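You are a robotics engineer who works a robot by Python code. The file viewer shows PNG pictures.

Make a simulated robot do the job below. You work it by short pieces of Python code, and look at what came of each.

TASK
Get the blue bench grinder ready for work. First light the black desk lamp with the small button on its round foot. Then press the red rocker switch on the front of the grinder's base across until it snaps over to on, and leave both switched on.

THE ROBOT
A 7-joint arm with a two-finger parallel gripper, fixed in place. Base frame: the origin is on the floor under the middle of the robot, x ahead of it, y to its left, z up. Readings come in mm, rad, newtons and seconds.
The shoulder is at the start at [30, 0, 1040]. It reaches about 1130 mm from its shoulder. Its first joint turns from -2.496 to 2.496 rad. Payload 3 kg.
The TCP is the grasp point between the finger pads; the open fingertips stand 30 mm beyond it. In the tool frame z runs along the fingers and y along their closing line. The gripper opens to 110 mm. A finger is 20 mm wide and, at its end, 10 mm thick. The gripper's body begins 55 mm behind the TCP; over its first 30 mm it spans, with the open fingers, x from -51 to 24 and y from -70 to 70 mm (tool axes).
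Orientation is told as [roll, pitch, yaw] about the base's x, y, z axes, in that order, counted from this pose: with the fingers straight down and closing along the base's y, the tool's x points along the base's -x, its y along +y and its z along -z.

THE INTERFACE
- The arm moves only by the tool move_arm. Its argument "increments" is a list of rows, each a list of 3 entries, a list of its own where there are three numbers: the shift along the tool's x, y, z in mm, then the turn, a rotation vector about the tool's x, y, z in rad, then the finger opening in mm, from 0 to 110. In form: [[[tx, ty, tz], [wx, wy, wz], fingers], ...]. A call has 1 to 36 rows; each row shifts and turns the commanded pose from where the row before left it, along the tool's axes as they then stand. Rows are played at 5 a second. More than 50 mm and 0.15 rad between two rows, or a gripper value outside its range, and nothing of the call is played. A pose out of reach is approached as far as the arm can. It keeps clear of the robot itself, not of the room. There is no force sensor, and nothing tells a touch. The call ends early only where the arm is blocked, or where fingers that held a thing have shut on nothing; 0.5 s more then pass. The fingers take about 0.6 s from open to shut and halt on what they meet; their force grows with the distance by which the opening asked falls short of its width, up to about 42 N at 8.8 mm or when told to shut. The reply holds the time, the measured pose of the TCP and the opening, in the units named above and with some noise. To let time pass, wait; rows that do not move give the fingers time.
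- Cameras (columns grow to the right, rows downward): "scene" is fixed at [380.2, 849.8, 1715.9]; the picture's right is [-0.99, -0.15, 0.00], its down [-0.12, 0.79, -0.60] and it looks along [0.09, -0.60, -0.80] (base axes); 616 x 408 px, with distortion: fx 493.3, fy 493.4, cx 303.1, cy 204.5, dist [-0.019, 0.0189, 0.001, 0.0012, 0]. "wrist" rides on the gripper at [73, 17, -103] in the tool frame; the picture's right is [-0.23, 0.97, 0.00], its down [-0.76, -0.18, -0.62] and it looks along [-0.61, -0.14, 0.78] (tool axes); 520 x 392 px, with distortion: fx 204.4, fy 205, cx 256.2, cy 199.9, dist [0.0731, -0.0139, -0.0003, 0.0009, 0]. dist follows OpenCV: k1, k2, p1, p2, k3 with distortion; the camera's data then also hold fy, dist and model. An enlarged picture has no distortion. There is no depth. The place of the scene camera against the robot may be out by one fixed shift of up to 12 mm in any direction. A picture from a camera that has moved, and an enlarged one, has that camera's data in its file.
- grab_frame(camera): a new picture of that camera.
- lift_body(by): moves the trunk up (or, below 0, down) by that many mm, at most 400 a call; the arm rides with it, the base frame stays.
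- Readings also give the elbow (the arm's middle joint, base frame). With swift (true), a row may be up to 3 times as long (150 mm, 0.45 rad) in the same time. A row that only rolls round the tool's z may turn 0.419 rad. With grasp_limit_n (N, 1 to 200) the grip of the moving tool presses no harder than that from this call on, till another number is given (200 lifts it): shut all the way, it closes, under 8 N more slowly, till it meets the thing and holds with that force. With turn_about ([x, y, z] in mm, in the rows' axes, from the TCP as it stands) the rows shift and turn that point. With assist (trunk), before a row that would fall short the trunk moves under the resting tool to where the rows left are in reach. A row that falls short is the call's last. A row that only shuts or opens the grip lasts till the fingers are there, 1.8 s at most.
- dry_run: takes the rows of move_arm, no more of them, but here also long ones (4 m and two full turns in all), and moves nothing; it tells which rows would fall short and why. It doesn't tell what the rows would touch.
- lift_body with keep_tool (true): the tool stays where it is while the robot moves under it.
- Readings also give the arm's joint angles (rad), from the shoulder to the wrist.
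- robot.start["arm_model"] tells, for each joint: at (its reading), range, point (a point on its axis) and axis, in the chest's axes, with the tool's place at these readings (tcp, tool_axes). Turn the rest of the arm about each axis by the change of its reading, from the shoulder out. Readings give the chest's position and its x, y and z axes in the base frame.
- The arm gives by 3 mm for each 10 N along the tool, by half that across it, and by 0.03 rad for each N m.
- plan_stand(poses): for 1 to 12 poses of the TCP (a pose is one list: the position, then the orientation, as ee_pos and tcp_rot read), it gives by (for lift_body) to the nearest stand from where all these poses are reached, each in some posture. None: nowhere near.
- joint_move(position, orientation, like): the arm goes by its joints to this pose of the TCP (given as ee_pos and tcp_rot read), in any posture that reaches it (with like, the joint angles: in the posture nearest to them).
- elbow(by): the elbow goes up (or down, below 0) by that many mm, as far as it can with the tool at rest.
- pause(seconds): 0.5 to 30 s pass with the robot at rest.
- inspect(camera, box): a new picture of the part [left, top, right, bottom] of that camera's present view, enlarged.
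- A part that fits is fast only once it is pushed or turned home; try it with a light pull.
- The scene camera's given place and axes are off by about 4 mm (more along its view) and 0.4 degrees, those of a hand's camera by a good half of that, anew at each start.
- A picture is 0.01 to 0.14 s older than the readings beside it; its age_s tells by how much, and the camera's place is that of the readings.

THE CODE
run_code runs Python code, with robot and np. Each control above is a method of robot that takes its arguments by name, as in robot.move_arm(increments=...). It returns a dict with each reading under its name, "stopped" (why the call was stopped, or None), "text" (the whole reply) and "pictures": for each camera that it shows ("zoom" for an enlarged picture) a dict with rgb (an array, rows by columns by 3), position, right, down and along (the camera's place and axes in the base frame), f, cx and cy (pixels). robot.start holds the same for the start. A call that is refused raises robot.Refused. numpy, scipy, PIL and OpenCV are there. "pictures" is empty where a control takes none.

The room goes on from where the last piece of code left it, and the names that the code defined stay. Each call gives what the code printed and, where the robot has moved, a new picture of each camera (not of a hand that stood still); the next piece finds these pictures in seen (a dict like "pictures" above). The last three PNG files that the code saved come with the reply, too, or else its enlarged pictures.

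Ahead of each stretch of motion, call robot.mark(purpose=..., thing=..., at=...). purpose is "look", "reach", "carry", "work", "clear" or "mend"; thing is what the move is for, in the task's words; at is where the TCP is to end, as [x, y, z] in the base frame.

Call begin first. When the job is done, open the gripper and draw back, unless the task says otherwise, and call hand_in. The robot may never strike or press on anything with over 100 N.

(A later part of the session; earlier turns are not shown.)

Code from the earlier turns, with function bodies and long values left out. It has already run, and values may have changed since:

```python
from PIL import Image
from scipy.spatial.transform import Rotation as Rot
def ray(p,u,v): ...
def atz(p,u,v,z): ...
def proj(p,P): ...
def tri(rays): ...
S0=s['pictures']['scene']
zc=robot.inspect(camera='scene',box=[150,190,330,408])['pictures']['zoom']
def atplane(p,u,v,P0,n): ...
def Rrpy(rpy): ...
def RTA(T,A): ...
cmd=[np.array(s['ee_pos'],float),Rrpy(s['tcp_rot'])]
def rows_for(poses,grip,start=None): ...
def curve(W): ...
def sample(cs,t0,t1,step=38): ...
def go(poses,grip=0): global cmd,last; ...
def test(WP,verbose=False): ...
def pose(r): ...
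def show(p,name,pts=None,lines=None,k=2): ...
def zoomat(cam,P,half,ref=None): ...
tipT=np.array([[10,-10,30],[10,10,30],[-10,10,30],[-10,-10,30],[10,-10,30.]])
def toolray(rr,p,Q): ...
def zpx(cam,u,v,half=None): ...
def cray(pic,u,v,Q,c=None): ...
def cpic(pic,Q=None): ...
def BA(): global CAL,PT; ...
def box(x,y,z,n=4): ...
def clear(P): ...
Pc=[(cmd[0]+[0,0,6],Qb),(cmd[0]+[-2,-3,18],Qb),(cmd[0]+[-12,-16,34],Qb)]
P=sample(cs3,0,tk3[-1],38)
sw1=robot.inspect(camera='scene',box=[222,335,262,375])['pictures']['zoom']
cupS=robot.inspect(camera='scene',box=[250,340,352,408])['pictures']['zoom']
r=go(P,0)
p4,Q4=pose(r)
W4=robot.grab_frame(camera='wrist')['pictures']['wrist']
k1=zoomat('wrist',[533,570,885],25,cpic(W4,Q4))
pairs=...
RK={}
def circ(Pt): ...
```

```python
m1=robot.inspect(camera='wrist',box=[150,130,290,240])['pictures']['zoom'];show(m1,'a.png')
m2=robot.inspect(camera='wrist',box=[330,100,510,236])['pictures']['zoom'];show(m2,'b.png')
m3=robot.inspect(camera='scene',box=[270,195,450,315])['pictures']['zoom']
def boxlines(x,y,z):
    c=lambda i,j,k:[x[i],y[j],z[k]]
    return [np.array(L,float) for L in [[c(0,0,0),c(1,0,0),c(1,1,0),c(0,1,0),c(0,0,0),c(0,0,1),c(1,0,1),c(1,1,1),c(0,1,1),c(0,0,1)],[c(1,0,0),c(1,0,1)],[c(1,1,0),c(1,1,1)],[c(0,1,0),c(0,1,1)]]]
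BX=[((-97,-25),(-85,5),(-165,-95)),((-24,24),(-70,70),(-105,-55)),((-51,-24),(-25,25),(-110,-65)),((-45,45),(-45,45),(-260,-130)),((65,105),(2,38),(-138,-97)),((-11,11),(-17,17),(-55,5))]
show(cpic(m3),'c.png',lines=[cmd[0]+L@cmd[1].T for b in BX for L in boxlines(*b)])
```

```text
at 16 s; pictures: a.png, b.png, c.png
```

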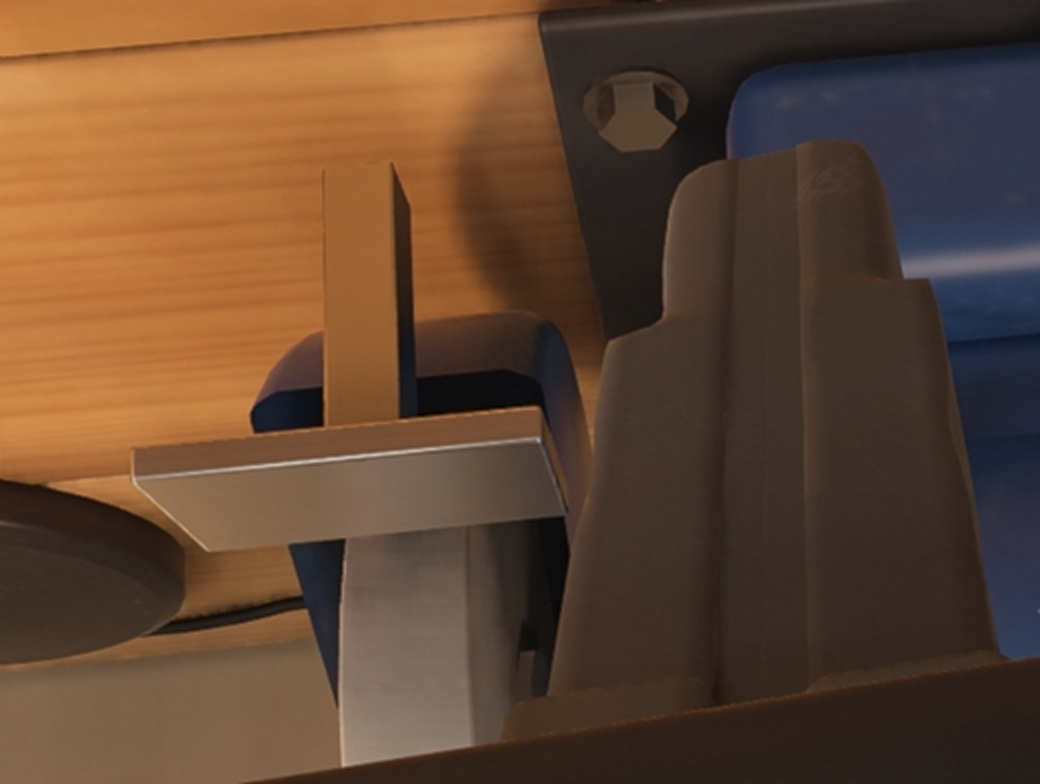

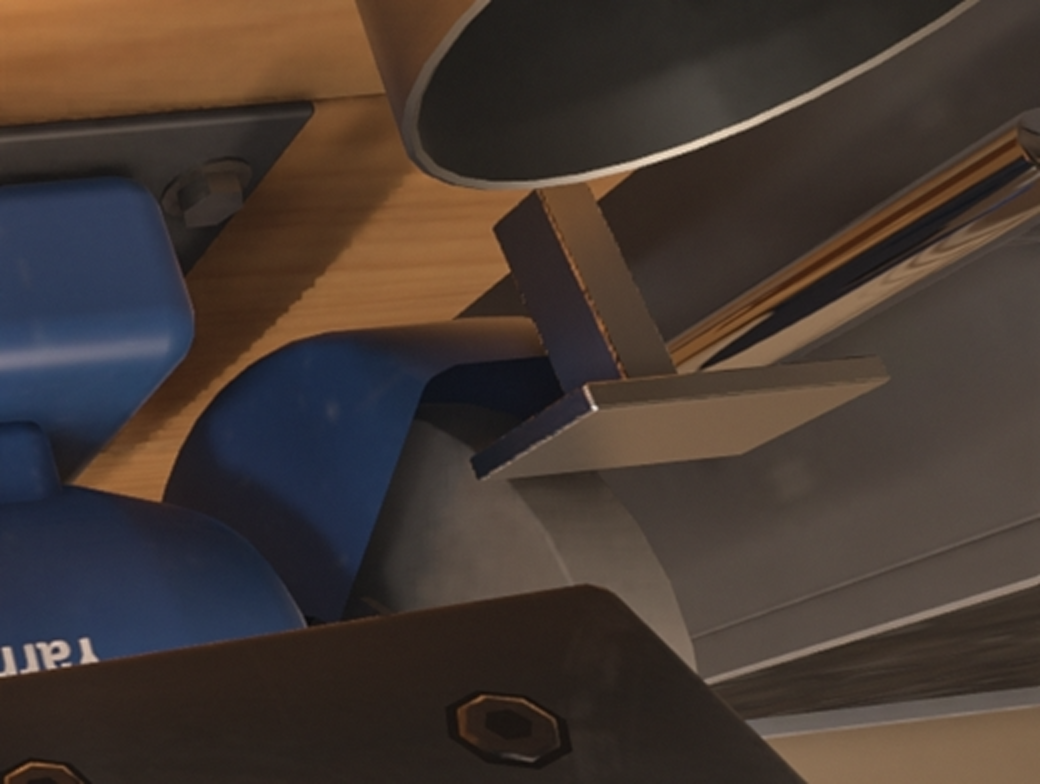

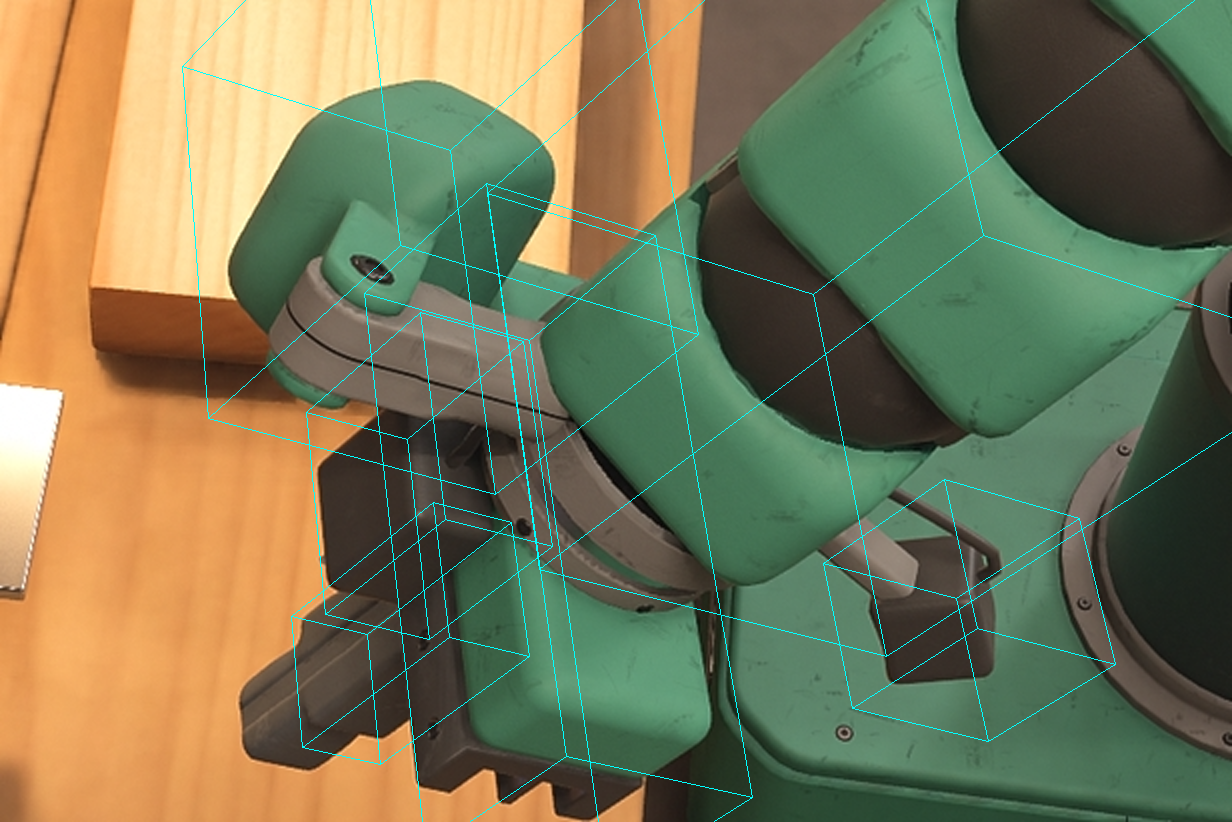

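```python
for a,b in [((134,478),(382,117)),((542,438),(372,171)),((208,550),(349,114)),((565,515),(337,167))]:
    print(tri([cray(m1,a[0]/2,a[1]/2,Q4),cray(zc,*b,None)]))
print('rest2',[atz(cpic(m2,Q4),u/2,v/2,965) for u,v in [(594,408),(889,378),(479,479)]])
print('Y',tri([cray(m2,45,322,Q4),cray(sw1,105,154,None)]))
def surf(x,y,z,st=9):
    ax=[np.linspace(*a,max(2,int((a[1]-a[0])/st)+2)) for a in (x,y,z)]
    G=np.array(np.meshgrid(*ax,indexing='ij')).reshape(3,-1).T
    m=np.zeros(len(G),bool)
    for i,a in enumerate((x,y,z)): m|=np.isclose(G[:,i],a[0])|np.isclose(G[:,i],a[1])
    return G[m]
HP=np.vstack([surf(*b) for b in BX[:5]])
def sdbox(X,x,y,z):
    lo=np.array([x[0],y[0],z[0]]);hi=np.array([x[1],y[1],z[1]]);d=np.maximum(lo-X,X-hi)
    return np.linalg.norm(np.maximum(d,0),axis=1)+np.minimum(d.max(1),0)
def sd2(a,b): return np.hypot(np.maximum(a,0),np.maximum(b,0))+np.minimum(np.maximum(a,b),0)
def dists(q,Q):
    X=q+HP@Q.T
    return dict(cup=sd2(np.hypot(X[:,0]-420,X[:,1]-650)-41,X[:,2]-932).min(),bench=sdbox(X,(325,950),(-900,780),(790,851)).min(),
      rest1=sdbox(X,(490,560),(400,464),(915,968)).min(),rest2=sdbox(X,(490,560),(678,745),(915,968)).min(),
      sh1=sdbox(X,(518,700),(400,462),(900,1125)).min(),sh2=sdbox(X,(518,700),(676,745),(900,1125)).min(),
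      motor=sdbox(X,(538,700),(480,660),(850,1050)).min(),plank=sdbox(X,(365,515),(15,325),(850,888)).min())
C=np.array([531.6,571,877.8]);LE=np.array([-10,0,30.])
def Qof(T,A,L): return Rot.from_euler('x',L,degrees=True).as_matrix()@RTA(T,A)
out=[]
for T in range(25,76,5):
  for A in range(-20,51,5):
    for L in range(-100,101,10):
        Q=Qof(T,A,L);q=C-Q@LE
        d1_=dists(q+[6,0,0],Q);d2_=dists(q-14*Q[:,2],Q)
        m=min(min(d1_.values()),min(d2_.values()))
        out.append((m,T,A,L,np.degrees(np.linalg.norm(Rot.from_matrix(Q@cmd[1].T).as_rotvec()))))
out=np.array(out)
for amax in [0,10,20,30,40]:
    o=out[np.abs(out[:,2])<=amax];print(amax);print(o[np.argsort(-o[:,0])[:5]].round())
```

```text
(array([494.803, 402.641, 957.116]), [0.8479722138305882, 0.8479722138304429])
(array([493.7  , 461.112, 957.943]), [0.882316913352912, 0.8823169133529057])
(array([526.536, 402.852, 957.082]), [0.09776350020766436, 0.09776350020758312])
(array([526.346, 460.876, 957.727]), [0.3828831282491013, 0.3828831282492335])
rest2 [array([477.433, 662.449, 965.   ]), array([477.509, 715.861, 965.   ]), array([506.027, 662.501, 965.   ])]
Y (array([548.166, 598.51 , 978.308]), [0.368685808893518, 0.36868580889362385])
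0
[[ 2. 45.  0. 20. 28.]
 [ 1. 35.  0.  0. 12.]
 [-0. 55.  0. 30. 41.]
 [-1. 40.  0. 10. 18.]
 [-2. 55.  0. 40. 49.]]
10
[[  7.  45.  -5.  20.  30.]
 [  3.  55.  -5.  40.  50.]
 [  3.  55.  -5.  30.  42.]
 [  2.  45.   0.  20.  28.]
 [  2.  40. -10.  20.  31.]]
20
[[ 7. 45. -5. 20. 30.]
 [ 3. 55. -5. 40. 50.]
 [ 3. 55. -5. 30. 42.]
 [ 2. 50. 20.  0. 20.]
 [ 2. 45.  0. 20. 28.]]
30
[[  7.  45.  -5.  20.  30.]
 [  3.  55.  30. -10.  28.]
 [  3.  55.  -5.  40.  50.]
 [  3.  55.  -5.  30.  42.]
 [  2.  50.  20.   0.  20.]]
40
[[ 10.  75.  40. -50.  55.]
 [  9.  70.  40. -40.  49.]
 [  7.  45.  -5.  20.  30.]
 [  7.  75.  40. -60.  61.]
 [  5.  75.  35. -50.  55.]]
at 16 s; pictures: none, as the robot has not moved
```

```python
def Qr(T,A,Ro): return RTA(T,A)@Rot.from_euler('z',Ro,degrees=True).as_matrix()
tipP=np.array([[a,b,30.] for a in (-10,0,10) for b in (-7,0,7)])
def lead(Q):
    x=tipP@Q[0];w=np.exp((x-x.max())/0.8);return (tipP*w[:,None]).sum(0)/w.sum()
out=[]
for T in range(30,76,5):
  for A in range(-20,41,5):
    for Ro in range(-180,180,15):
        Q=Qr(T,A,Ro);q=C-Q@lead(Q)
        d1_=dists(q+[5,0,0],Q);d2_=dists(q-14*Q[:,2],Q)
        m=min(min(d1_.values()),min(d2_.values()))
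        out.append((m,T,A,Ro,np.degrees(np.linalg.norm(Rot.from_matrix(Q@cmd[1].T).as_rotvec()))))
out=np.array(out)
for Ro in range(-180,180,15):
    o=out[out[:,3]==Ro];b=o[np.argmax(o[:,0])];Q=Qr(*b[1:4])
    print(b.round(),{k:round(v) for k,v in dists(C-Q@lead(Q),Q).items()})
```

```text
[   6.   50.   30. -180.  166.] {'cup': 7, 'bench': 25, 'rest1': 9, 'rest2': 82, 'sh1': 25, 'sh2': 99, 'motor': 22, 'plank': 138}
[   5.   55.   30. -165.  178.] {'cup': 5, 'bench': 14, 'rest1': 7, 'rest2': 80, 'sh1': 23, 'sh2': 95, 'motor': 28, 'plank': 134}
[   7.   45.   25. -150.  160.] {'cup': 10, 'bench': 42, 'rest1': 13, 'rest2': 67, 'sh1': 14, 'sh2': 74, 'motor': 13, 'plank': 154}
[   4.   35.   10. -135.  133.] {'cup': 6, 'bench': 51, 'rest1': 29, 'rest2': 45, 'sh1': 13, 'sh2': 52, 'motor': 16, 'plank': 171}
[   6.   40.   20. -120.  127.] {'cup': 10, 'bench': 38, 'rest1': 8, 'rest2': 59, 'sh1': 9, 'sh2': 65, 'motor': 20, 'plank': 153}
[   7.   40.   15. -105.  108.] {'cup': 9, 'bench': 38, 'rest1': 13, 'rest2': 48, 'sh1': 29, 'sh2': 53, 'motor': 12, 'plank': 143}
[ 12.  50.  20. -90.  97.] {'cup': 11, 'bench': 22, 'rest1': 23, 'rest2': 66, 'sh1': 51, 'sh2': 69, 'motor': 25, 'plank': 119}
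[ 14.  50.  25. -75.  87.] {'cup': 13, 'bench': 22, 'rest1': 28, 'rest2': 76, 'sh1': 56, 'sh2': 64, 'motor': 19, 'plank': 110}
[ 15.  50.  20. -60.  68.] {'cup': 13, 'bench': 21, 'rest1': 40, 'rest2': 75, 'sh1': 45, 'sh2': 73, 'motor': 24, 'plank': 119}
[ 14.  50.  25. -45.  58.] {'cup': 17, 'bench': 23, 'rest1': 15, 'rest2': 86, 'sh1': 26, 'sh2': 93, 'motor': 19, 'plank': 107}
[  6.  50.  25. -30.  44.] {'cup': 6, 'bench': 15, 'rest1': 8, 'rest2': 95, 'sh1': 22, 'sh2': 95, 'motor': 16, 'plank': 120}
[  2.  50.  25. -15.  32.] {'cup': 0, 'bench': 14, 'rest1': 10, 'rest2': 85, 'sh1': 26, 'sh2': 101, 'motor': 10, 'plank': 142}
[ 2. 50. 25.  0. 22.] {'cup': 1, 'bench': 20, 'rest1': 4, 'rest2': 74, 'sh1': 15, 'sh2': 91, 'motor': 9, 'plank': 145}
[ 3. 40.  5. 15. 23.] {'cup': 1, 'bench': 52, 'rest1': 24, 'rest2': 47, 'sh1': 10, 'sh2': 53, 'motor': 20, 'plank': 169}
[ 7. 45. 15. 30. 31.] {'cup': 8, 'bench': 40, 'rest1': 10, 'rest2': 60, 'sh1': 17, 'sh2': 69, 'motor': 29, 'plank': 146}
[ 5. 35. 15. 45. 43.] {'cup': 10, 'bench': 52, 'rest1': 8, 'rest2': 49, 'sh1': 10, 'sh2': 58, 'motor': 12, 'plank': 138}
[ 5. 35. 15. 60. 58.] {'cup': 14, 'bench': 48, 'rest1': 10, 'rest2': 53, 'sh1': 19, 'sh2': 54, 'motor': 10, 'plank': 125}
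[11. 45.  0. 75. 86.] {'cup': 11, 'bench': 28, 'rest1': 41, 'rest2': 45, 'sh1': 64, 'sh2': 58, 'motor': 21, 'plank': 141}
[22. 50. 10. 90. 93.] {'cup': 23, 'bench': 22, 'rest1': 39, 'rest2': 57, 'sh1': 67, 'sh2': 79, 'motor': 28, 'plank': 129}
[ 18.  50.  15. 105. 104.] {'cup': 19, 'bench': 21, 'rest1': 44, 'rest2': 61, 'sh1': 61, 'sh2': 74, 'motor': 26, 'plank': 132}
[ 12.  45.  15. 120. 118.] {'cup': 13, 'bench': 22, 'rest1': 34, 'rest2': 62, 'sh1': 43, 'sh2': 62, 'motor': 17, 'plank': 133}
[  9.  45.  20. 135. 129.] {'cup': 8, 'bench': 16, 'rest1': 21, 'rest2': 75, 'sh1': 30, 'sh2': 74, 'motor': 15, 'plank': 129}
[  6.  45.  25. 150. 140.] {'cup': 5, 'bench': 17, 'rest1': 8, 'rest2': 93, 'sh1': 22, 'sh2': 82, 'motor': 13, 'plank': 128}
[  4.  40.  25. 165. 155.] {'cup': 3, 'bench': 41, 'rest1': 10, 'rest2': 76, 'sh1': 25, 'sh2': 84, 'motor': 9, 'plank': 152}
at 16 s; pictures: none, as the robot has not moved
```

```python
for T in [46,48,50,52]:
    for A in [5,8,10,12]:
        Q=Qr(T,A,90);q=C-Q@[0,9,29.4]
        print(T,A,{k:round(v) for k,v in dists(q,Q).items()},round(dists(q+[-14,-2,4],Q)['cup']))
Qs=Qr(48,10,90);LE=np.array([0,9,29.4])
HP=np.vstack([surf(*b) for b in BX[:5]]);FP=surf((-11,11),(-17,17),(-55,25))
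preS=C-Qs@LE+[-16,-2.5,7]
def bez(Pts,t):
    Pts=np.array(Pts,float)
    while len(Pts)>1: Pts=Pts[:-1]*(1-t)+Pts[1:]*t
    return Pts[0]
rv=Rot.from_matrix(cmd[1].T@Qs).as_rotvec();print(np.linalg.norm(rv))
n=17
wr_=np.r_[0.5,np.ones(10),0.8,0.45,0.15,0,0,0];fr=np.cumsum(wr_)/wr_.sum()
wt=np.r_[0.5,np.ones(14),0.8,0.4];ft=np.cumsum(wt)/wt.sum()
P=[(bez([cmd[0],cmd[0]+[18,35,2],preS+[-28,-8,62],preS],ft[i]),cmd[1]@Rot.from_rotvec(rv*fr[i]).as_matrix()) for i in range(n)]
for q,Q in P: print(q.round(),(q+30*Q[:,2]).round(),{k:round(v) for k,v in dists(q,Q).items()})
rows=rows_for(P,0);print(max(np.linalg.norm(r_[1]) for r_ in rows),robot.dry_run(increments=rows_for(P+[(C-Qs@LE+[8,0,0],Qs)],0))['text'])
```

```text
46 5 {'cup': 23, 'bench': 29, 'rest1': 42, 'rest2': 43, 'sh1': 66, 'sh2': 66, 'motor': 23, 'plank': 136} 24
46 8 {'cup': 29, 'bench': 29, 'rest1': 36, 'rest2': 49, 'sh1': 62, 'sh2': 72, 'motor': 21, 'plank': 128} 29
46 10 {'cup': 29, 'bench': 29, 'rest1': 32, 'rest2': 52, 'sh1': 59, 'sh2': 76, 'motor': 20, 'plank': 123} 32
46 12 {'cup': 29, 'bench': 29, 'rest1': 28, 'rest2': 56, 'sh1': 56, 'sh2': 79, 'motor': 19, 'plank': 118} 33
48 5 {'cup': 23, 'bench': 25, 'rest1': 45, 'rest2': 46, 'sh1': 67, 'sh2': 70, 'motor': 26, 'plank': 136} 24
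48 8 {'cup': 25, 'bench': 25, 'rest1': 39, 'rest2': 51, 'sh1': 63, 'sh2': 76, 'motor': 25, 'plank': 127} 29
48 10 {'cup': 25, 'bench': 25, 'rest1': 35, 'rest2': 55, 'sh1': 60, 'sh2': 79, 'motor': 24, 'plank': 122} 29
48 12 {'cup': 25, 'bench': 25, 'rest1': 31, 'rest2': 59, 'sh1': 58, 'sh2': 83, 'motor': 23, 'plank': 116} 29
50 5 {'cup': 22, 'bench': 21, 'rest1': 47, 'rest2': 48, 'sh1': 69, 'sh2': 74, 'motor': 30, 'plank': 135} 24
50 8 {'cup': 22, 'bench': 21, 'rest1': 42, 'rest2': 54, 'sh1': 64, 'sh2': 79, 'motor': 28, 'plank': 126} 26
50 10 {'cup': 22, 'bench': 21, 'rest1': 38, 'rest2': 58, 'sh1': 62, 'sh2': 83, 'motor': 27, 'plank': 120} 26
50 12 {'cup': 22, 'bench': 21, 'rest1': 34, 'rest2': 62, 'sh1': 59, 'sh2': 87, 'motor': 26, 'plank': 115} 26
52 5 {'cup': 18, 'bench': 17, 'rest1': 50, 'rest2': 51, 'sh1': 70, 'sh2': 77, 'motor': 33, 'plank': 134} 22
52 8 {'cup': 18, 'bench': 17, 'rest1': 44, 'rest2': 57, 'sh1': 66, 'sh2': 83, 'motor': 32, 'plank': 125} 22
52 10 {'cup': 18, 'bench': 17, 'rest1': 41, 'rest2': 61, 'sh1': 63, 'sh2': 87, 'motor': 31, 'plank': 119} 22
52 12 {'cup': 18, 'bench': 17, 'rest1': 37, 'rest2': 65, 'sh1': 60, 'sh2': 90, 'motor': 30, 'plank': 113} 22
1.6167760130789461
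[412. 493. 990.] [428. 497. 965.] {'cup': 122, 'bench': 170, 'rest1': 109, 'rest2': 176, 'sh1': 62, 'sh2': 172, 'motor': 116, 'plank': 160}
[416. 500. 990.] [432. 504. 965.] {'cup': 118, 'bench': 162, 'rest1': 107, 'rest2': 171, 'sh1': 68, 'sh2': 163, 'motor': 115, 'plank': 159}
[420. 506. 988.] [436. 511. 964.] {'cup': 116, 'bench': 154, 'rest1': 105, 'rest2': 168, 'sh1': 71, 'sh2': 155, 'motor': 113, 'plank': 160}
[424. 513. 986.] [441. 517. 962.] {'cup': 115, 'bench': 146, 'rest1': 104, 'rest2': 162, 'sh1': 71, 'sh2': 149, 'motor': 109, 'plank': 162}
[429. 519. 983.] [446. 524. 960.] {'cup': 113, 'bench': 137, 'rest1': 102, 'rest2': 154, 'sh1': 70, 'sh2': 144, 'motor': 105, 'plank': 165}
[433. 524. 980.] [452. 530. 957.] {'cup': 110, 'bench': 128, 'rest1': 98, 'rest2': 146, 'sh1': 72, 'sh2': 140, 'motor': 99, 'plank': 164}
[438. 530. 975.] [457. 535. 953.] {'cup': 105, 'bench': 119, 'rest1': 94, 'rest2': 139, 'sh1': 74, 'sh2': 134, 'motor': 91, 'plank': 163}
[443. 535. 970.] [463. 541. 948.] {'cup': 98, 'bench': 110, 'rest1': 89, 'rest2': 133, 'sh1': 78, 'sh2': 126, 'motor': 83, 'plank': 150}
[449. 540. 964.] [469. 545. 942.] {'cup': 89, 'bench': 101, 'rest1': 84, 'rest2': 127, 'sh1': 82, 'sh2': 119, 'motor': 76, 'plank': 137}
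[454. 545. 957.] [475. 550. 936.] {'cup': 78, 'bench': 92, 'rest1': 79, 'rest2': 123, 'sh1': 82, 'sh2': 113, 'motor': 70, 'plank': 127}
[460. 549. 949.] [481. 553. 929.] {'cup': 66, 'bench': 83, 'rest1': 73, 'rest2': 120, 'sh1': 81, 'sh2': 110, 'motor': 66, 'plank': 121}
[465. 553. 941.] [487. 557. 921.] {'cup': 54, 'bench': 75, 'rest1': 67, 'rest2': 116, 'sh1': 81, 'sh2': 108, 'motor': 61, 'plank': 120}
[471. 556. 932.] [493. 560. 912.] {'cup': 44, 'bench': 66, 'rest1': 61, 'rest2': 105, 'sh1': 79, 'sh2': 105, 'motor': 57, 'plank': 121}
[476. 559. 922.] [498. 563. 902.] {'cup': 37, 'bench': 56, 'rest1': 56, 'rest2': 94, 'sh1': 76, 'sh2': 101, 'motor': 52, 'plank': 121}
[482. 561. 911.] [504. 565. 891.] {'cup': 33, 'bench': 45, 'rest1': 52, 'rest2': 84, 'sh1': 73, 'sh2': 96, 'motor': 46, 'plank': 121}
[486. 563. 902.] [508. 567. 882.] {'cup': 32, 'bench': 36, 'rest1': 51, 'rest2': 76, 'sh1': 71, 'sh2': 93, 'motor': 42, 'plank': 121}
[488. 564. 898.] [510. 568. 878.] {'cup': 32, 'bench': 32, 'rest1': 50, 'rest2': 72, 'sh1': 69, 'sh2': 92, 'motor': 40, 'plank': 121}
0.1358635305108359 would fall short: row 11, 12, 13, 14, 16 (row 11: joint 3, 7 at its end (1 is at the shoulder); short by 9.0 mm and 0.122 rad; another posture of the arm reaches the last pose; with assist the robot looks for a place from which the rows are in reach)
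at 16 s; pictures: scene, wrist
```

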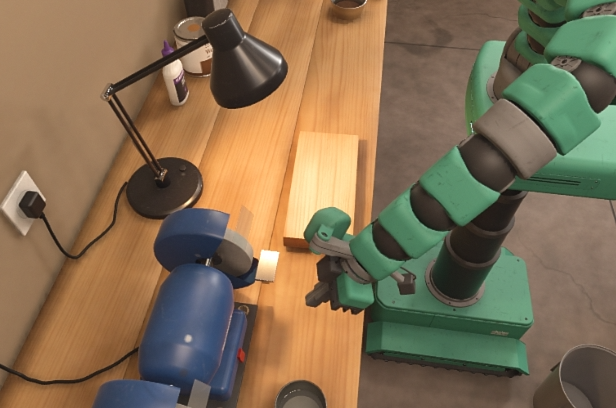

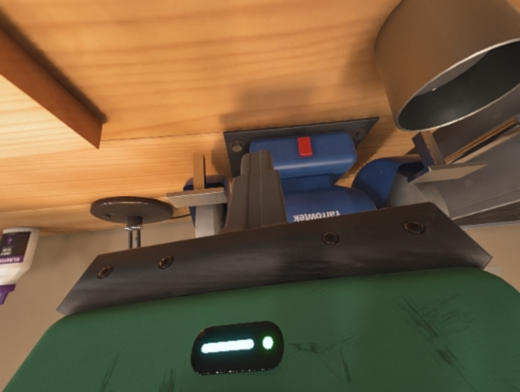

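```python
def path_to(Qs,LEp,n=17):
    preS=C-Qs@LEp+[-16,-2.5,7]
    rv=Rot.from_matrix(cmd[1].T@Qs).as_rotvec()
    wr_=np.r_[0.5,np.ones(n-6),0.8,0.5,0.25,0,0];fr=np.cumsum(wr_)/wr_.sum()
    wt=np.r_[0.5,np.ones(n-3),0.8,0.4];ft=np.cumsum(wt)/wt.sum()
    return [(bez([cmd[0],cmd[0]+[18,35,2],preS+[-28,-8,62],preS],ft[i]),cmd[1]@Rot.from_rotvec(rv*fr[i]).as_matrix()) for i in range(n)]
for T,A,Ro in [(48,10,90),(46,12,90),(48,15,90),(48,18,90),(48,12,82),(46,15,80),(50,20,-90),(48,22,-90),(46,20,-80),(48,20,-70),(48,20,-60)]:
    Q=Qr(T,A,Ro);Pp=path_to(Q,lead(Q));q=C-Q@lead(Q)
    print((T,A,Ro),{k:round(v) for k,v in dists(q,Q).items()},round(min(min(dists(*x).values()) for x in Pp)))
    print('    ',robot.dry_run(increments=rows_for(Pp+[(q+[8,0,0],Q)],0))['text'][:130])
```

```text
(48, 10, 90) {'cup': 23, 'bench': 26, 'rest1': 36, 'rest2': 54, 'sh1': 64, 'sh2': 77, 'motor': 24, 'plank': 131} 23
     would fall short: row 12, 13, 14, 15 (row 12: joint 3, 7 at its end (1 is at the shoulder); short by 11.0 mm and 0.122 rad; anothe
(46, 12, 90) {'cup': 26, 'bench': 30, 'rest1': 30, 'rest2': 55, 'sh1': 58, 'sh2': 77, 'motor': 20, 'plank': 127} 25
     would fall short: row 12, 13, 14, 15 (row 12: joint 3, 7 at its end (1 is at the shoulder); short by 5.0 mm and 0.052 rad; another
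(48, 15, 90) {'cup': 27, 'bench': 26, 'rest1': 27, 'rest2': 64, 'sh1': 55, 'sh2': 79, 'motor': 23, 'plank': 118} 29
     would fall short: row 12, 13, 14, 15 (row 12: joint 3, 7 at its end (1 is at the shoulder); short by 8.0 mm and 0.087 rad; another
(48, 18, 90) {'cup': 27, 'bench': 26, 'rest1': 21, 'rest2': 69, 'sh1': 49, 'sh2': 81, 'motor': 22, 'plank': 111} 33
     would fall short: row 12, 13, 14, 15 (row 12: joint 3, 7 at its end (1 is at the shoulder); short by 6.0 mm and 0.07 rad; another 
(48, 12, 82) {'cup': 15, 'bench': 24, 'rest1': 25, 'rest2': 66, 'sh1': 53, 'sh2': 71, 'motor': 25, 'plank': 119} 22
     would fall short: row 12, 13, 14, 15 (row 12: joint 3, 7 at its end (1 is at the shoulder); short by 3.0 mm and 0.035 rad; another
(46, 15, 80) {'cup': 16, 'bench': 27, 'rest1': 16, 'rest2': 71, 'sh1': 42, 'sh2': 71, 'motor': 21, 'plank': 113} 23
     would fall short: row 13, 14, 15 (row 13: joint 3, 7 at its end (1 is at the shoulder); short by 4.0 mm and 0.035 rad; another pos
(50, 20, -90) {'cup': 11, 'bench': 22, 'rest1': 23, 'rest2': 66, 'sh1': 51, 'sh2': 69, 'motor': 25, 'plank': 119} 12
     every row is in reach
(48, 22, -90) {'cup': 14, 'bench': 26, 'rest1': 16, 'rest2': 66, 'sh1': 44, 'sh2': 67, 'motor': 21, 'plank': 119} 15
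     every row is in reach
(46, 20, -80) {'cup': 7, 'bench': 29, 'rest1': 29, 'rest2': 63, 'sh1': 57, 'sh2': 48, 'motor': 16, 'plank': 124} 9
     every row is in reach
(48, 20, -70) {'cup': 6, 'bench': 26, 'rest1': 43, 'rest2': 68, 'sh1': 60, 'sh2': 54, 'motor': 19, 'plank': 123} 10
     every row is in reach
(48, 20, -60) {'cup': 15, 'bench': 25, 'rest1': 41, 'rest2': 73, 'sh1': 44, 'sh2': 71, 'motor': 20, 'plank': 120} 18
     every row is in reach
at 16 s; pictures: scene, wrist
```

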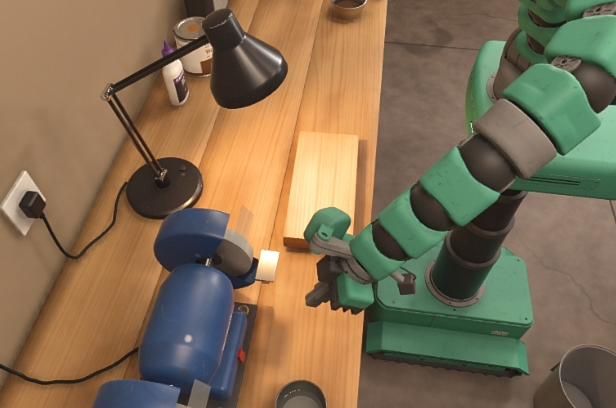

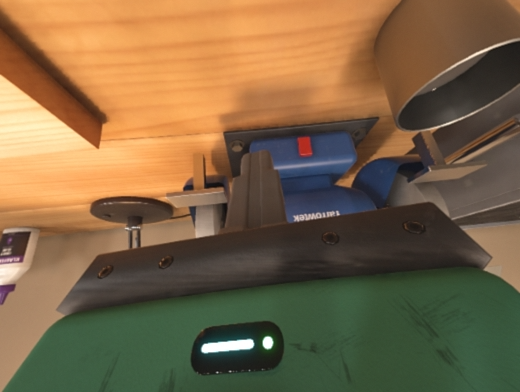

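```python
out=[]
for T in range(42,56,2):
  for A in range(14,31,2):
    for Ro in range(-78,-38,3):
        Q=Qr(T,A,Ro);q=C+[0,-1,0]-Q@lead(Q)
        m=min(min(dists(q+[3,0,0],Q).values()),min(dists(q+[-8,-1,2],Q).values()))
        out.append((m,T,A,Ro))
out=np.array(out)
for b in out[np.argsort(-out[:,0])[:8]]:
    Q=Qr(*b[1:4]);q=C+[0,-1,0]-Q@lead(Q);Pp=path_to(Q,lead(Q),14)
    X=q+HP@Q.T;i=sd2(np.hypot(X[:,0]-420,X[:,1]-650)-41,X[:,2]-932).argmin()
    print(b.round(1),{k:round(v) for k,v in dists(q,Q).items()},lead(Q).round(1),HP[i].round(),X[i].round())
    print('    ',robot.dry_run(increments=rows_for(Pp+[(q+[8,0,0],Q)],0))['text'][:130])
print(Q)
```

```text
[ 18.9  52.   26.  -51. ] {'cup': 21, 'bench': 20, 'rest1': 23, 'rest2': 88, 'sh1': 32, 'sh2': 92, 'motor': 22, 'plank': 105} [-0.6 -7.  30. ] [-24.  70. -55.] [417. 588. 895.]
     every row is in reach
[ 18.7  52.   24.  -54. ] {'cup': 19, 'bench': 19, 'rest1': 28, 'rest2': 85, 'sh1': 37, 'sh2': 87, 'motor': 24, 'plank': 108} [-0.1 -7.  30. ] [-51.  25. -65.] [441. 595. 939.]
     every row is in reach
[ 18.6  52.   24.  -51. ] {'cup': 19, 'bench': 19, 'rest1': 22, 'rest2': 86, 'sh1': 33, 'sh2': 92, 'motor': 23, 'plank': 106} [-3. -7. 30.] [-24.  70. -55.] [418. 590. 893.]
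     every row is in reach
[ 18.5  52.   26.  -54. ] {'cup': 20, 'bench': 20, 'rest1': 29, 'rest2': 87, 'sh1': 37, 'sh2': 87, 'motor': 22, 'plank': 107} [ 2.4 -7.  30. ] [-51.  25. -65.] [440. 594. 941.]
     every row is in reach
[ 18.4  50.   22.  -54. ] {'cup': 18, 'bench': 21, 'rest1': 28, 'rest2': 80, 'sh1': 36, 'sh2': 84, 'motor': 22, 'plank': 112} [-3.7 -7.  30. ] [-24.  70. -55.] [418. 591. 894.]
     every row is in reach
[ 17.7  54.   28.  -51. ] {'cup': 22, 'bench': 18, 'rest1': 23, 'rest2': 93, 'sh1': 33, 'sh2': 95, 'motor': 22, 'plank': 101} [ 3.1 -7.  30. ] [-24.  70. -55.] [416. 587. 893.]
     every row is in reach
[ 17.6  52.   22.  -54. ] {'cup': 18, 'bench': 18, 'rest1': 27, 'rest2': 82, 'sh1': 36, 'sh2': 87, 'motor': 25, 'plank': 110} [-2.6 -7.  30. ] [-24.  70. -55.] [418. 591. 891.]
     every row is in reach
[ 17.6  54.   28.  -54. ] {'cup': 20, 'bench': 18, 'rest1': 29, 'rest2': 92, 'sh1': 37, 'sh2': 91, 'motor': 22, 'plank': 103} [ 5.5 -7.  30. ] [-51.  25. -65.] [437. 593. 940.]
     every row is in reach
[[ 0.075 -0.696  0.714]
 [-0.877  0.296  0.38 ]
 [-0.476 -0.655 -0.588]]
at 16 s; pictures: scene, wrist
```

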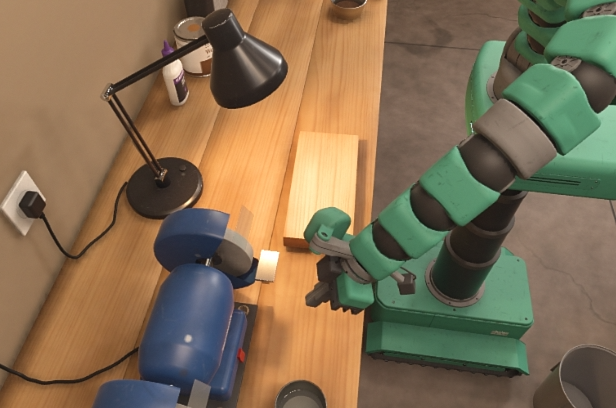

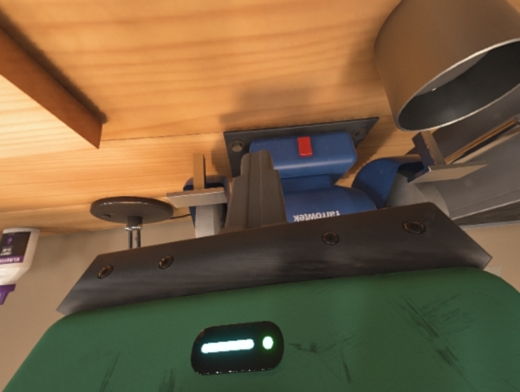

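```python
Qs=Qr(51,24,-54);LE=np.array([0,-9,29.4]);C=np.array([531.6,570.3,878.5])
preS=C-Qs@LE+[-15,-2.5,5]
rv=Rot.from_matrix(cmd[1].T@Qs).as_rotvec();n=13
wr_=np.r_[0.5,np.ones(n-6),0.8,0.5,0.2,0,0];fr=np.cumsum(wr_)/wr_.sum()
wt=np.r_[0.5,np.ones(n-4),0.85,0.6,0.3];ft=np.cumsum(wt)/wt.sum()
P=[(bez([cmd[0],cmd[0]+[20,28,-5],preS+[-24,-14,50],preS],ft[i]),cmd[1]@Rot.from_rotvec(rv*fr[i]).as_matrix()) for i in range(n)]
cl=[round(min(dists(*x).values())) for x in P];print(cl)
dr=robot.dry_run(increments=rows_for(P+[(C-Qs@LE+[8,0,0],Qs)],0))['text'];print(dr)
if min(cl)>=18 and dr.startswith('every'):
    robot.mark(purpose='reach',thing="red rocker switch on the front of the grinder's base",at=preS.round().tolist())
    r=go(P,0);p5,Q5=pose(r)
    W5=robot.grab_frame(camera='wrist')['pictures']['wrist'];print(Q5.T@(W5['position']-p5))
    rl=[np.array([RK[k] for k in ['lf_m','lf_p','mid_p','uf_p','uf_m','ub_m']])]
    k2=zoomat('wrist',C+[-3,0,4],45,cpic(W5,Q5));show(cpic(k2,Q5),'a.png',lines=rl+[p5+tipT@Q5.T])
    k3=robot.inspect(camera='scene',box=[210,300,372,408])['pictures']['zoom'];show(cpic(k3),'b.png',lines=[p5+tipT@Q5.T])
```

```text
[56, 52, 48, 50, 60, 61, 53, 43, 36, 32, 29, 23, 20]
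every row is in reach
clock: 20.2
ee_pos: [488.4, 560.7, 897.1]
tcp_rot: [-0.782, -0.471, 1.56]
width: 0.0
joint angles: [-0.44, 0.37, -0.578, 0.318, -1.251, 0.14, 1.421]
elbow: [222.8, 376.7, 1235.4]
joints allow a turn about the tool's z of: [1.745, -4.712]
trunk travel left (down, up): [-418.0, 72.0]
chest position: [0.2, -0.2, 1121.7]
chest axes: [[1.0, 0.0, -0.0004], [0.0, 1.0, -0.0001], [0.0004, 0.0001, 1.0]]
stopped None cmd [489.39  561.476 896.344] err [-0.99  -0.776  0.756] [-0.003  0.003  0.001]
[  71.167   16.76  -103.628]
at 20 s; pictures: scene, wrist, a.png, b.png
```

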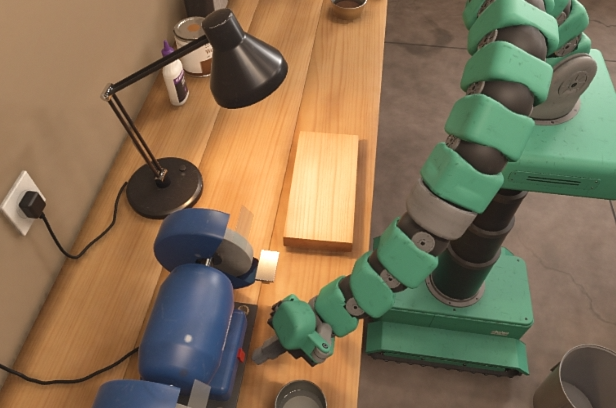

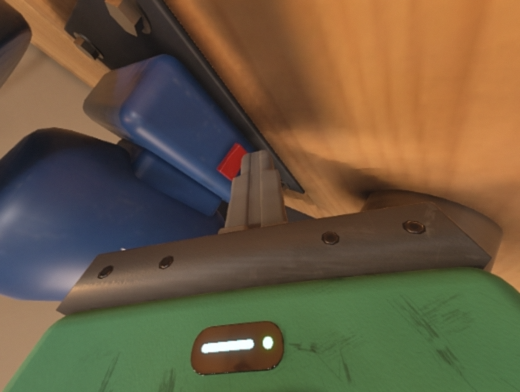

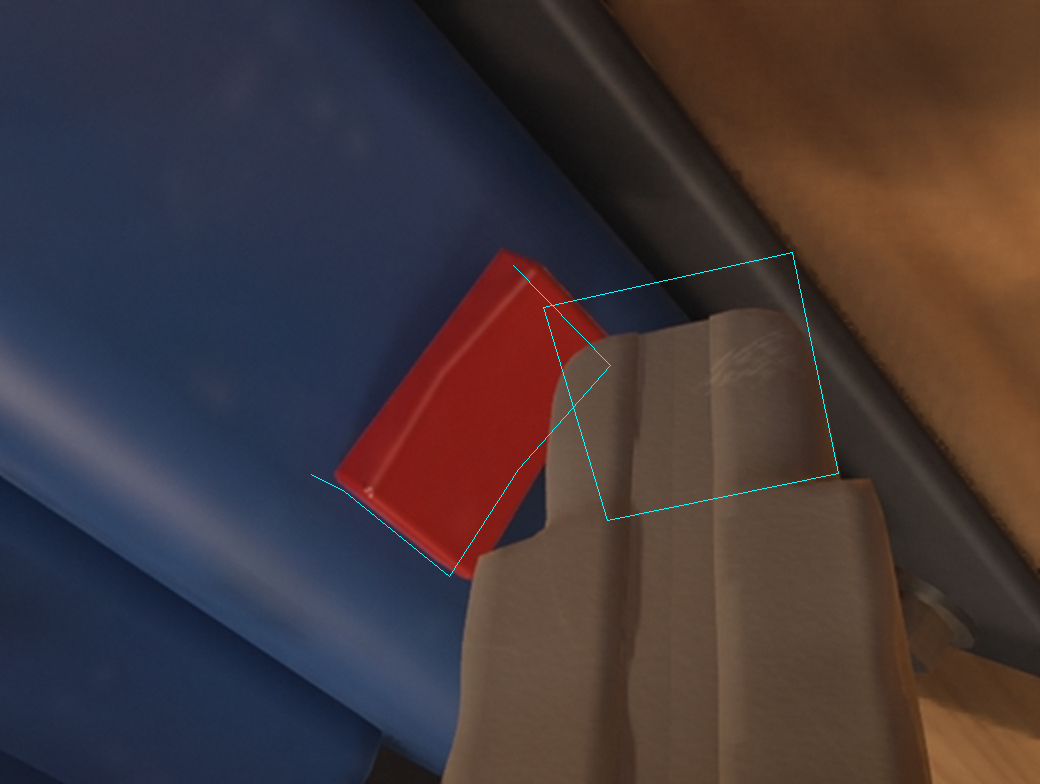

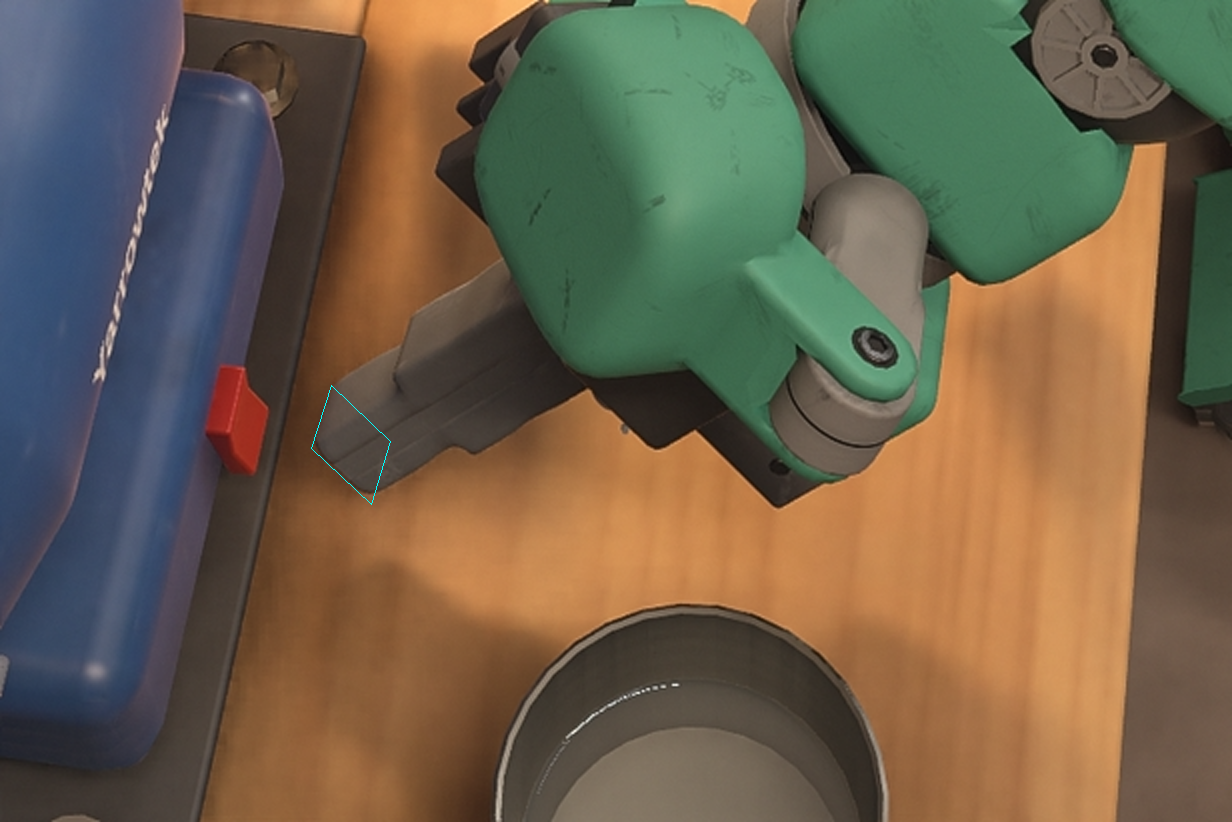

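```python
RK2={}
for n_,a in dict(lf_m=(538,269),uf_m=(369,493),uf_p=(473,579),ub_m=(336,474)).items():
    b=pairs[n_][1]
    RK2[n_],e=tri([cray(k2,a[0]/2,a[1]/2,Q5),cray(sw1,b[0]/2,b[1]/2,None)]);print(n_,RK2[n_],RK2[n_]-RK[n_],round(e[0],1))
# tip: wrist sees (10,0,30); scene sees (-10,0,30)
o1,dd1=cray(k2,675/2,327/2,Q5);o2,dd2=cray(k3,343/2,474/2,None)
tcp,e=tri([(o1-Q5@[10,0,30],dd1),(o2-Q5@[-10,0,30],dd2)]);print('tcp seen',tcp,e,'read',p5,'cmd',cmd[0])
print('lead edge',tcp+Q5@LE,[tcp+Q5@[x,-9,29.4] for x in (-9,9)])
```

```text
lf_m [529.899 564.02  873.463] [-0.644  0.634 -0.443] 1.2
uf_m [533.205 564.019 897.625] [-0.557  0.617 -0.555] 1.2
uf_p [533.267 578.837 897.784] [-0.636  0.61  -0.463] 1.3
ub_m [538.608 563.925 897.087] [-0.517  0.6   -0.763] 1.1
tcp seen [486.916 561.862 900.284] [0.7578149387088268, 0.7578149387088849] read [488.4 560.7 897.1] cmd [489.39  561.476 896.344]
lead edge [514.089 568.157 887.347] [array([514.176, 576.176, 891.431]), array([514.003, 560.137, 883.263])]
at 20 s; pictures: none, as the robot has not moved
```

```python
b0=cmd[0].copy()
P=[(b0+np.array(d),Qs) for d in [(3.5,1.2,-4.5),(8.5,2.3,-7.8),(13,2.6,-8.6),(16.5,2.6,-8.6),(19.5,2.6,-8.6),(21.5,2.6,-8.6)]]
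print([round(min(dists(*x).values())) for x in P])
robot.mark(purpose='work',thing="red rocker switch on the front of the grinder's base",at=P[-1][0].round().tolist())
r=go(P,0);p6,Q6=pose(r)
k4=zpx('wrist',245,165,45);show(k4,'a.png')
sw2=robot.inspect(camera='scene',box=[222,335,262,375])['pictures']['zoom'];show(sw2,'b.png')
```

```text
[16, 15, 16, 16, 16, 16]
clock: 21.8
ee_pos: [505.4, 564.3, 887.8]
tcp_rot: [-0.774, -0.472, 1.56]
width: 0.0
joint angles: [-0.452, 0.391, -0.524, 0.309, -1.363, 0.145, 1.421]
elbow: [249.4, 378.8, 1227.6]
joints allow a turn about the tool's z of: [1.745, -4.712]
trunk travel left (down, up): [-418.0, 72.0]
chest position: [0.9, 0.7, 1122.3]
chest axes: [[1.0, 0.0, 0.0001], [0.0, 1.0, -0.0001], [-0.0001, 0.0001, 1.0]]
stopped None cmd [510.89  564.076 887.744] err [-5.49   0.224  0.056] [-0.002  0.01   0.004]
at 22 s; pictures: scene, wrist, a.png, b.png
```

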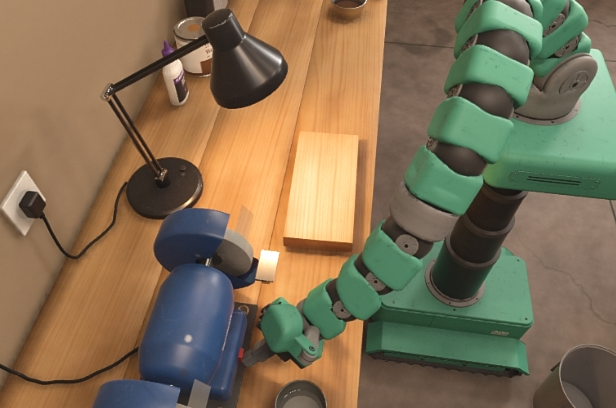

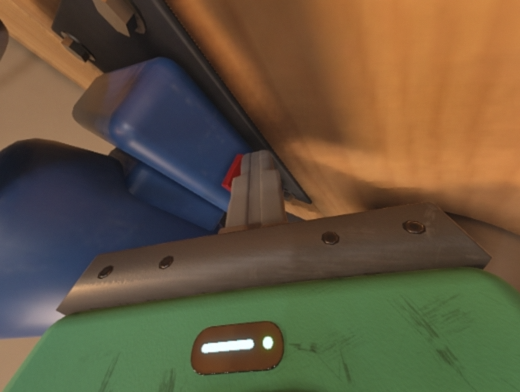

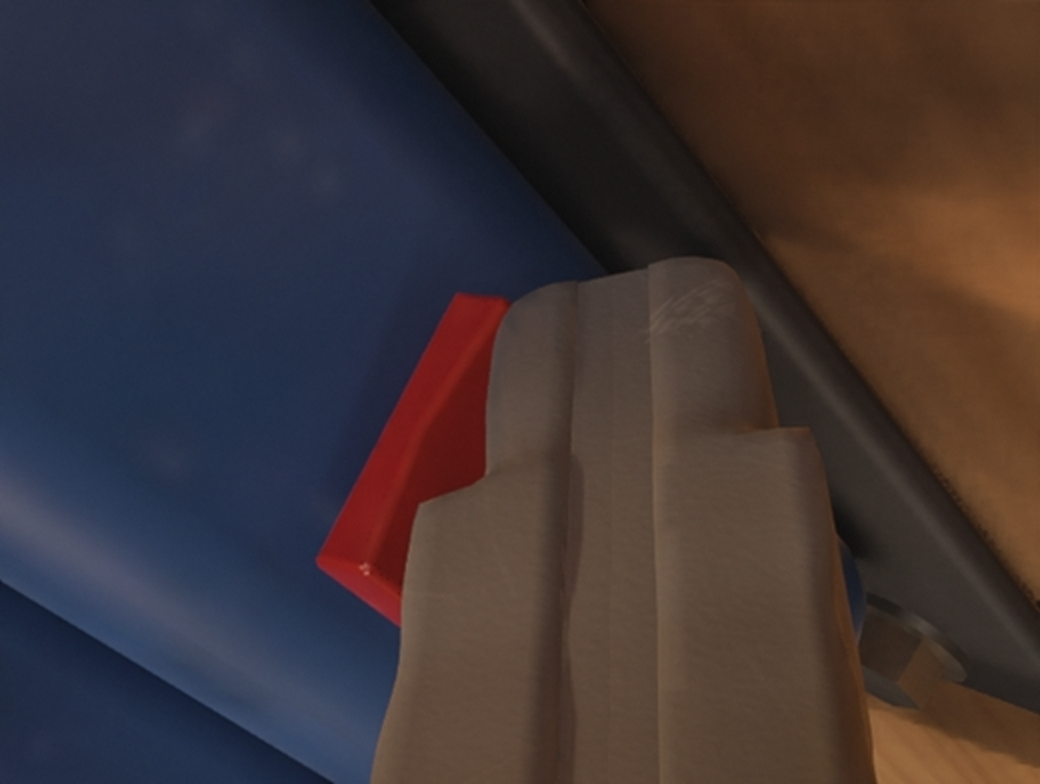

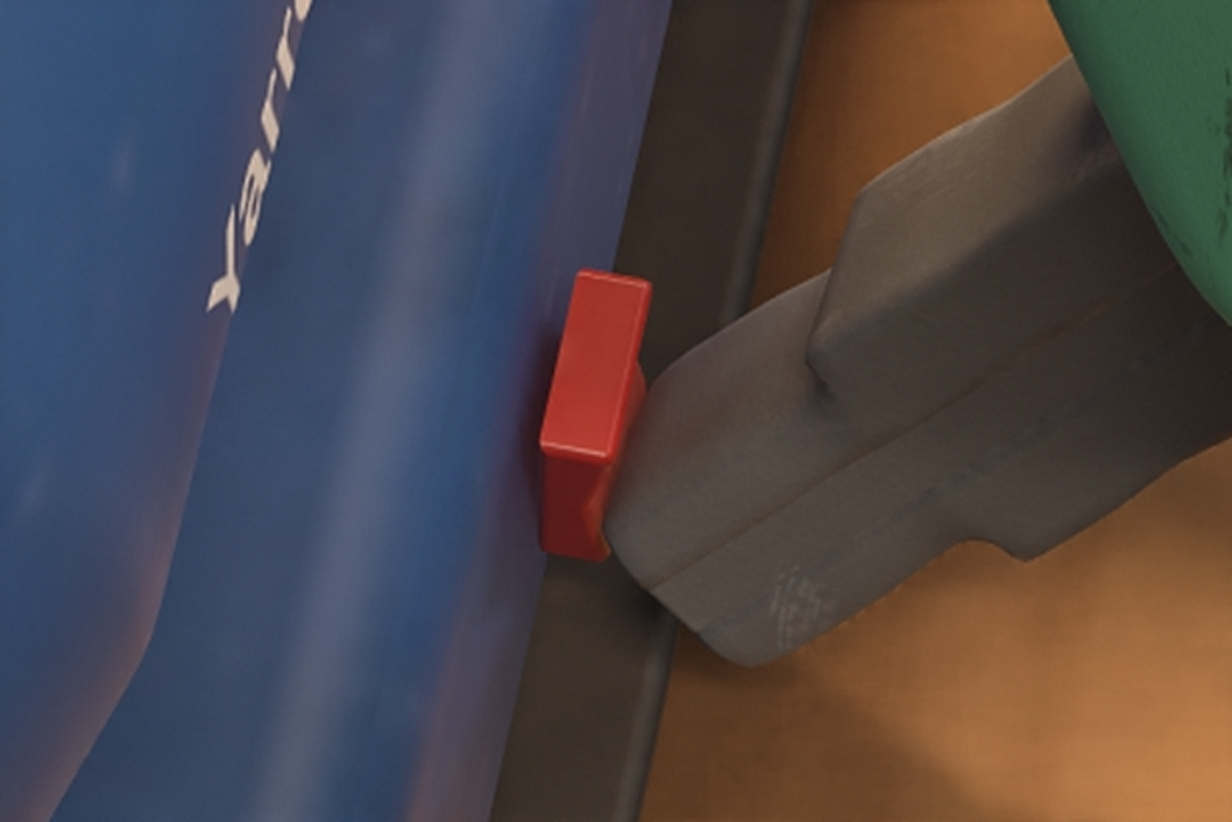

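```python
b0=cmd[0].copy();end=np.array([390,505,1000.])
P=[(b0+[-7,0,0],Qs),(b0+[-16,-3,4],Qs)]
st=P[-1][0]
P+=[(bez([st,st+[-28,-20,42],end],t),Qs) for t in [0.14,0.32,0.52,0.72,0.9,1.0]]
g=[0,0,0,0,25,60,95,110]
cl=[round(min(dists(*x).values())) for x in P];print(cl)
dr=robot.dry_run(increments=rows_for(P,g))['text'];print(dr)
if min(cl)>=14 and dr.startswith('every'):
    robot.mark(purpose='clear',thing="red rocker switch on the front of the grinder's base",at=end.tolist())
    r=go(P,g)
    sw3=robot.inspect(camera='scene',box=[222,335,262,375])['pictures']['zoom']
    Image.fromarray(np.hstack([sw1['rgb'],sw3['rgb']])).save('a.png')
    Sf=robot.grab_frame(camera='scene')['pictures']['scene']
    Image.fromarray(np.hstack([S0['rgb'],Sf['rgb']])).save('b.png')
    cupF=robot.inspect(camera='scene',box=[250,340,352,408])['pictures']['zoom']
    Image.fromarray(np.hstack([cupS['rgb'],cupF['rgb']])).save('c.png')
```

```text
[16, 18, 28, 30, 51, 79, 103, 118]
every row is in reach
clock: 26.6
ee_pos: [391.0, 504.6, 1001.1]
tcp_rot: [-0.781, -0.472, 1.557]
width: 110.0
joint angles: [-0.897, 0.227, -0.56, 0.494, -1.958, 0.037, 2.461]
elbow: [66.1, 367.7, 1321.1]
joints allow a turn about the tool's z of: [1.745, -5.934]
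trunk travel left (down, up): [-416.0, 74.0]
chest position: [-0.2, -0.0, 1121.6]
chest axes: [[1.0, 0.0, -0.0003], [0.0, 1.0, 0.0], [0.0003, 0.0, 1.0]]
stopped None cmd [ 390.  505. 1000.] err [ 1.  -0.4  1.1] [-0.002  0.004 -0.002]
at 27 s; pictures: scene, wrist, a.png, b.png, c.png
```

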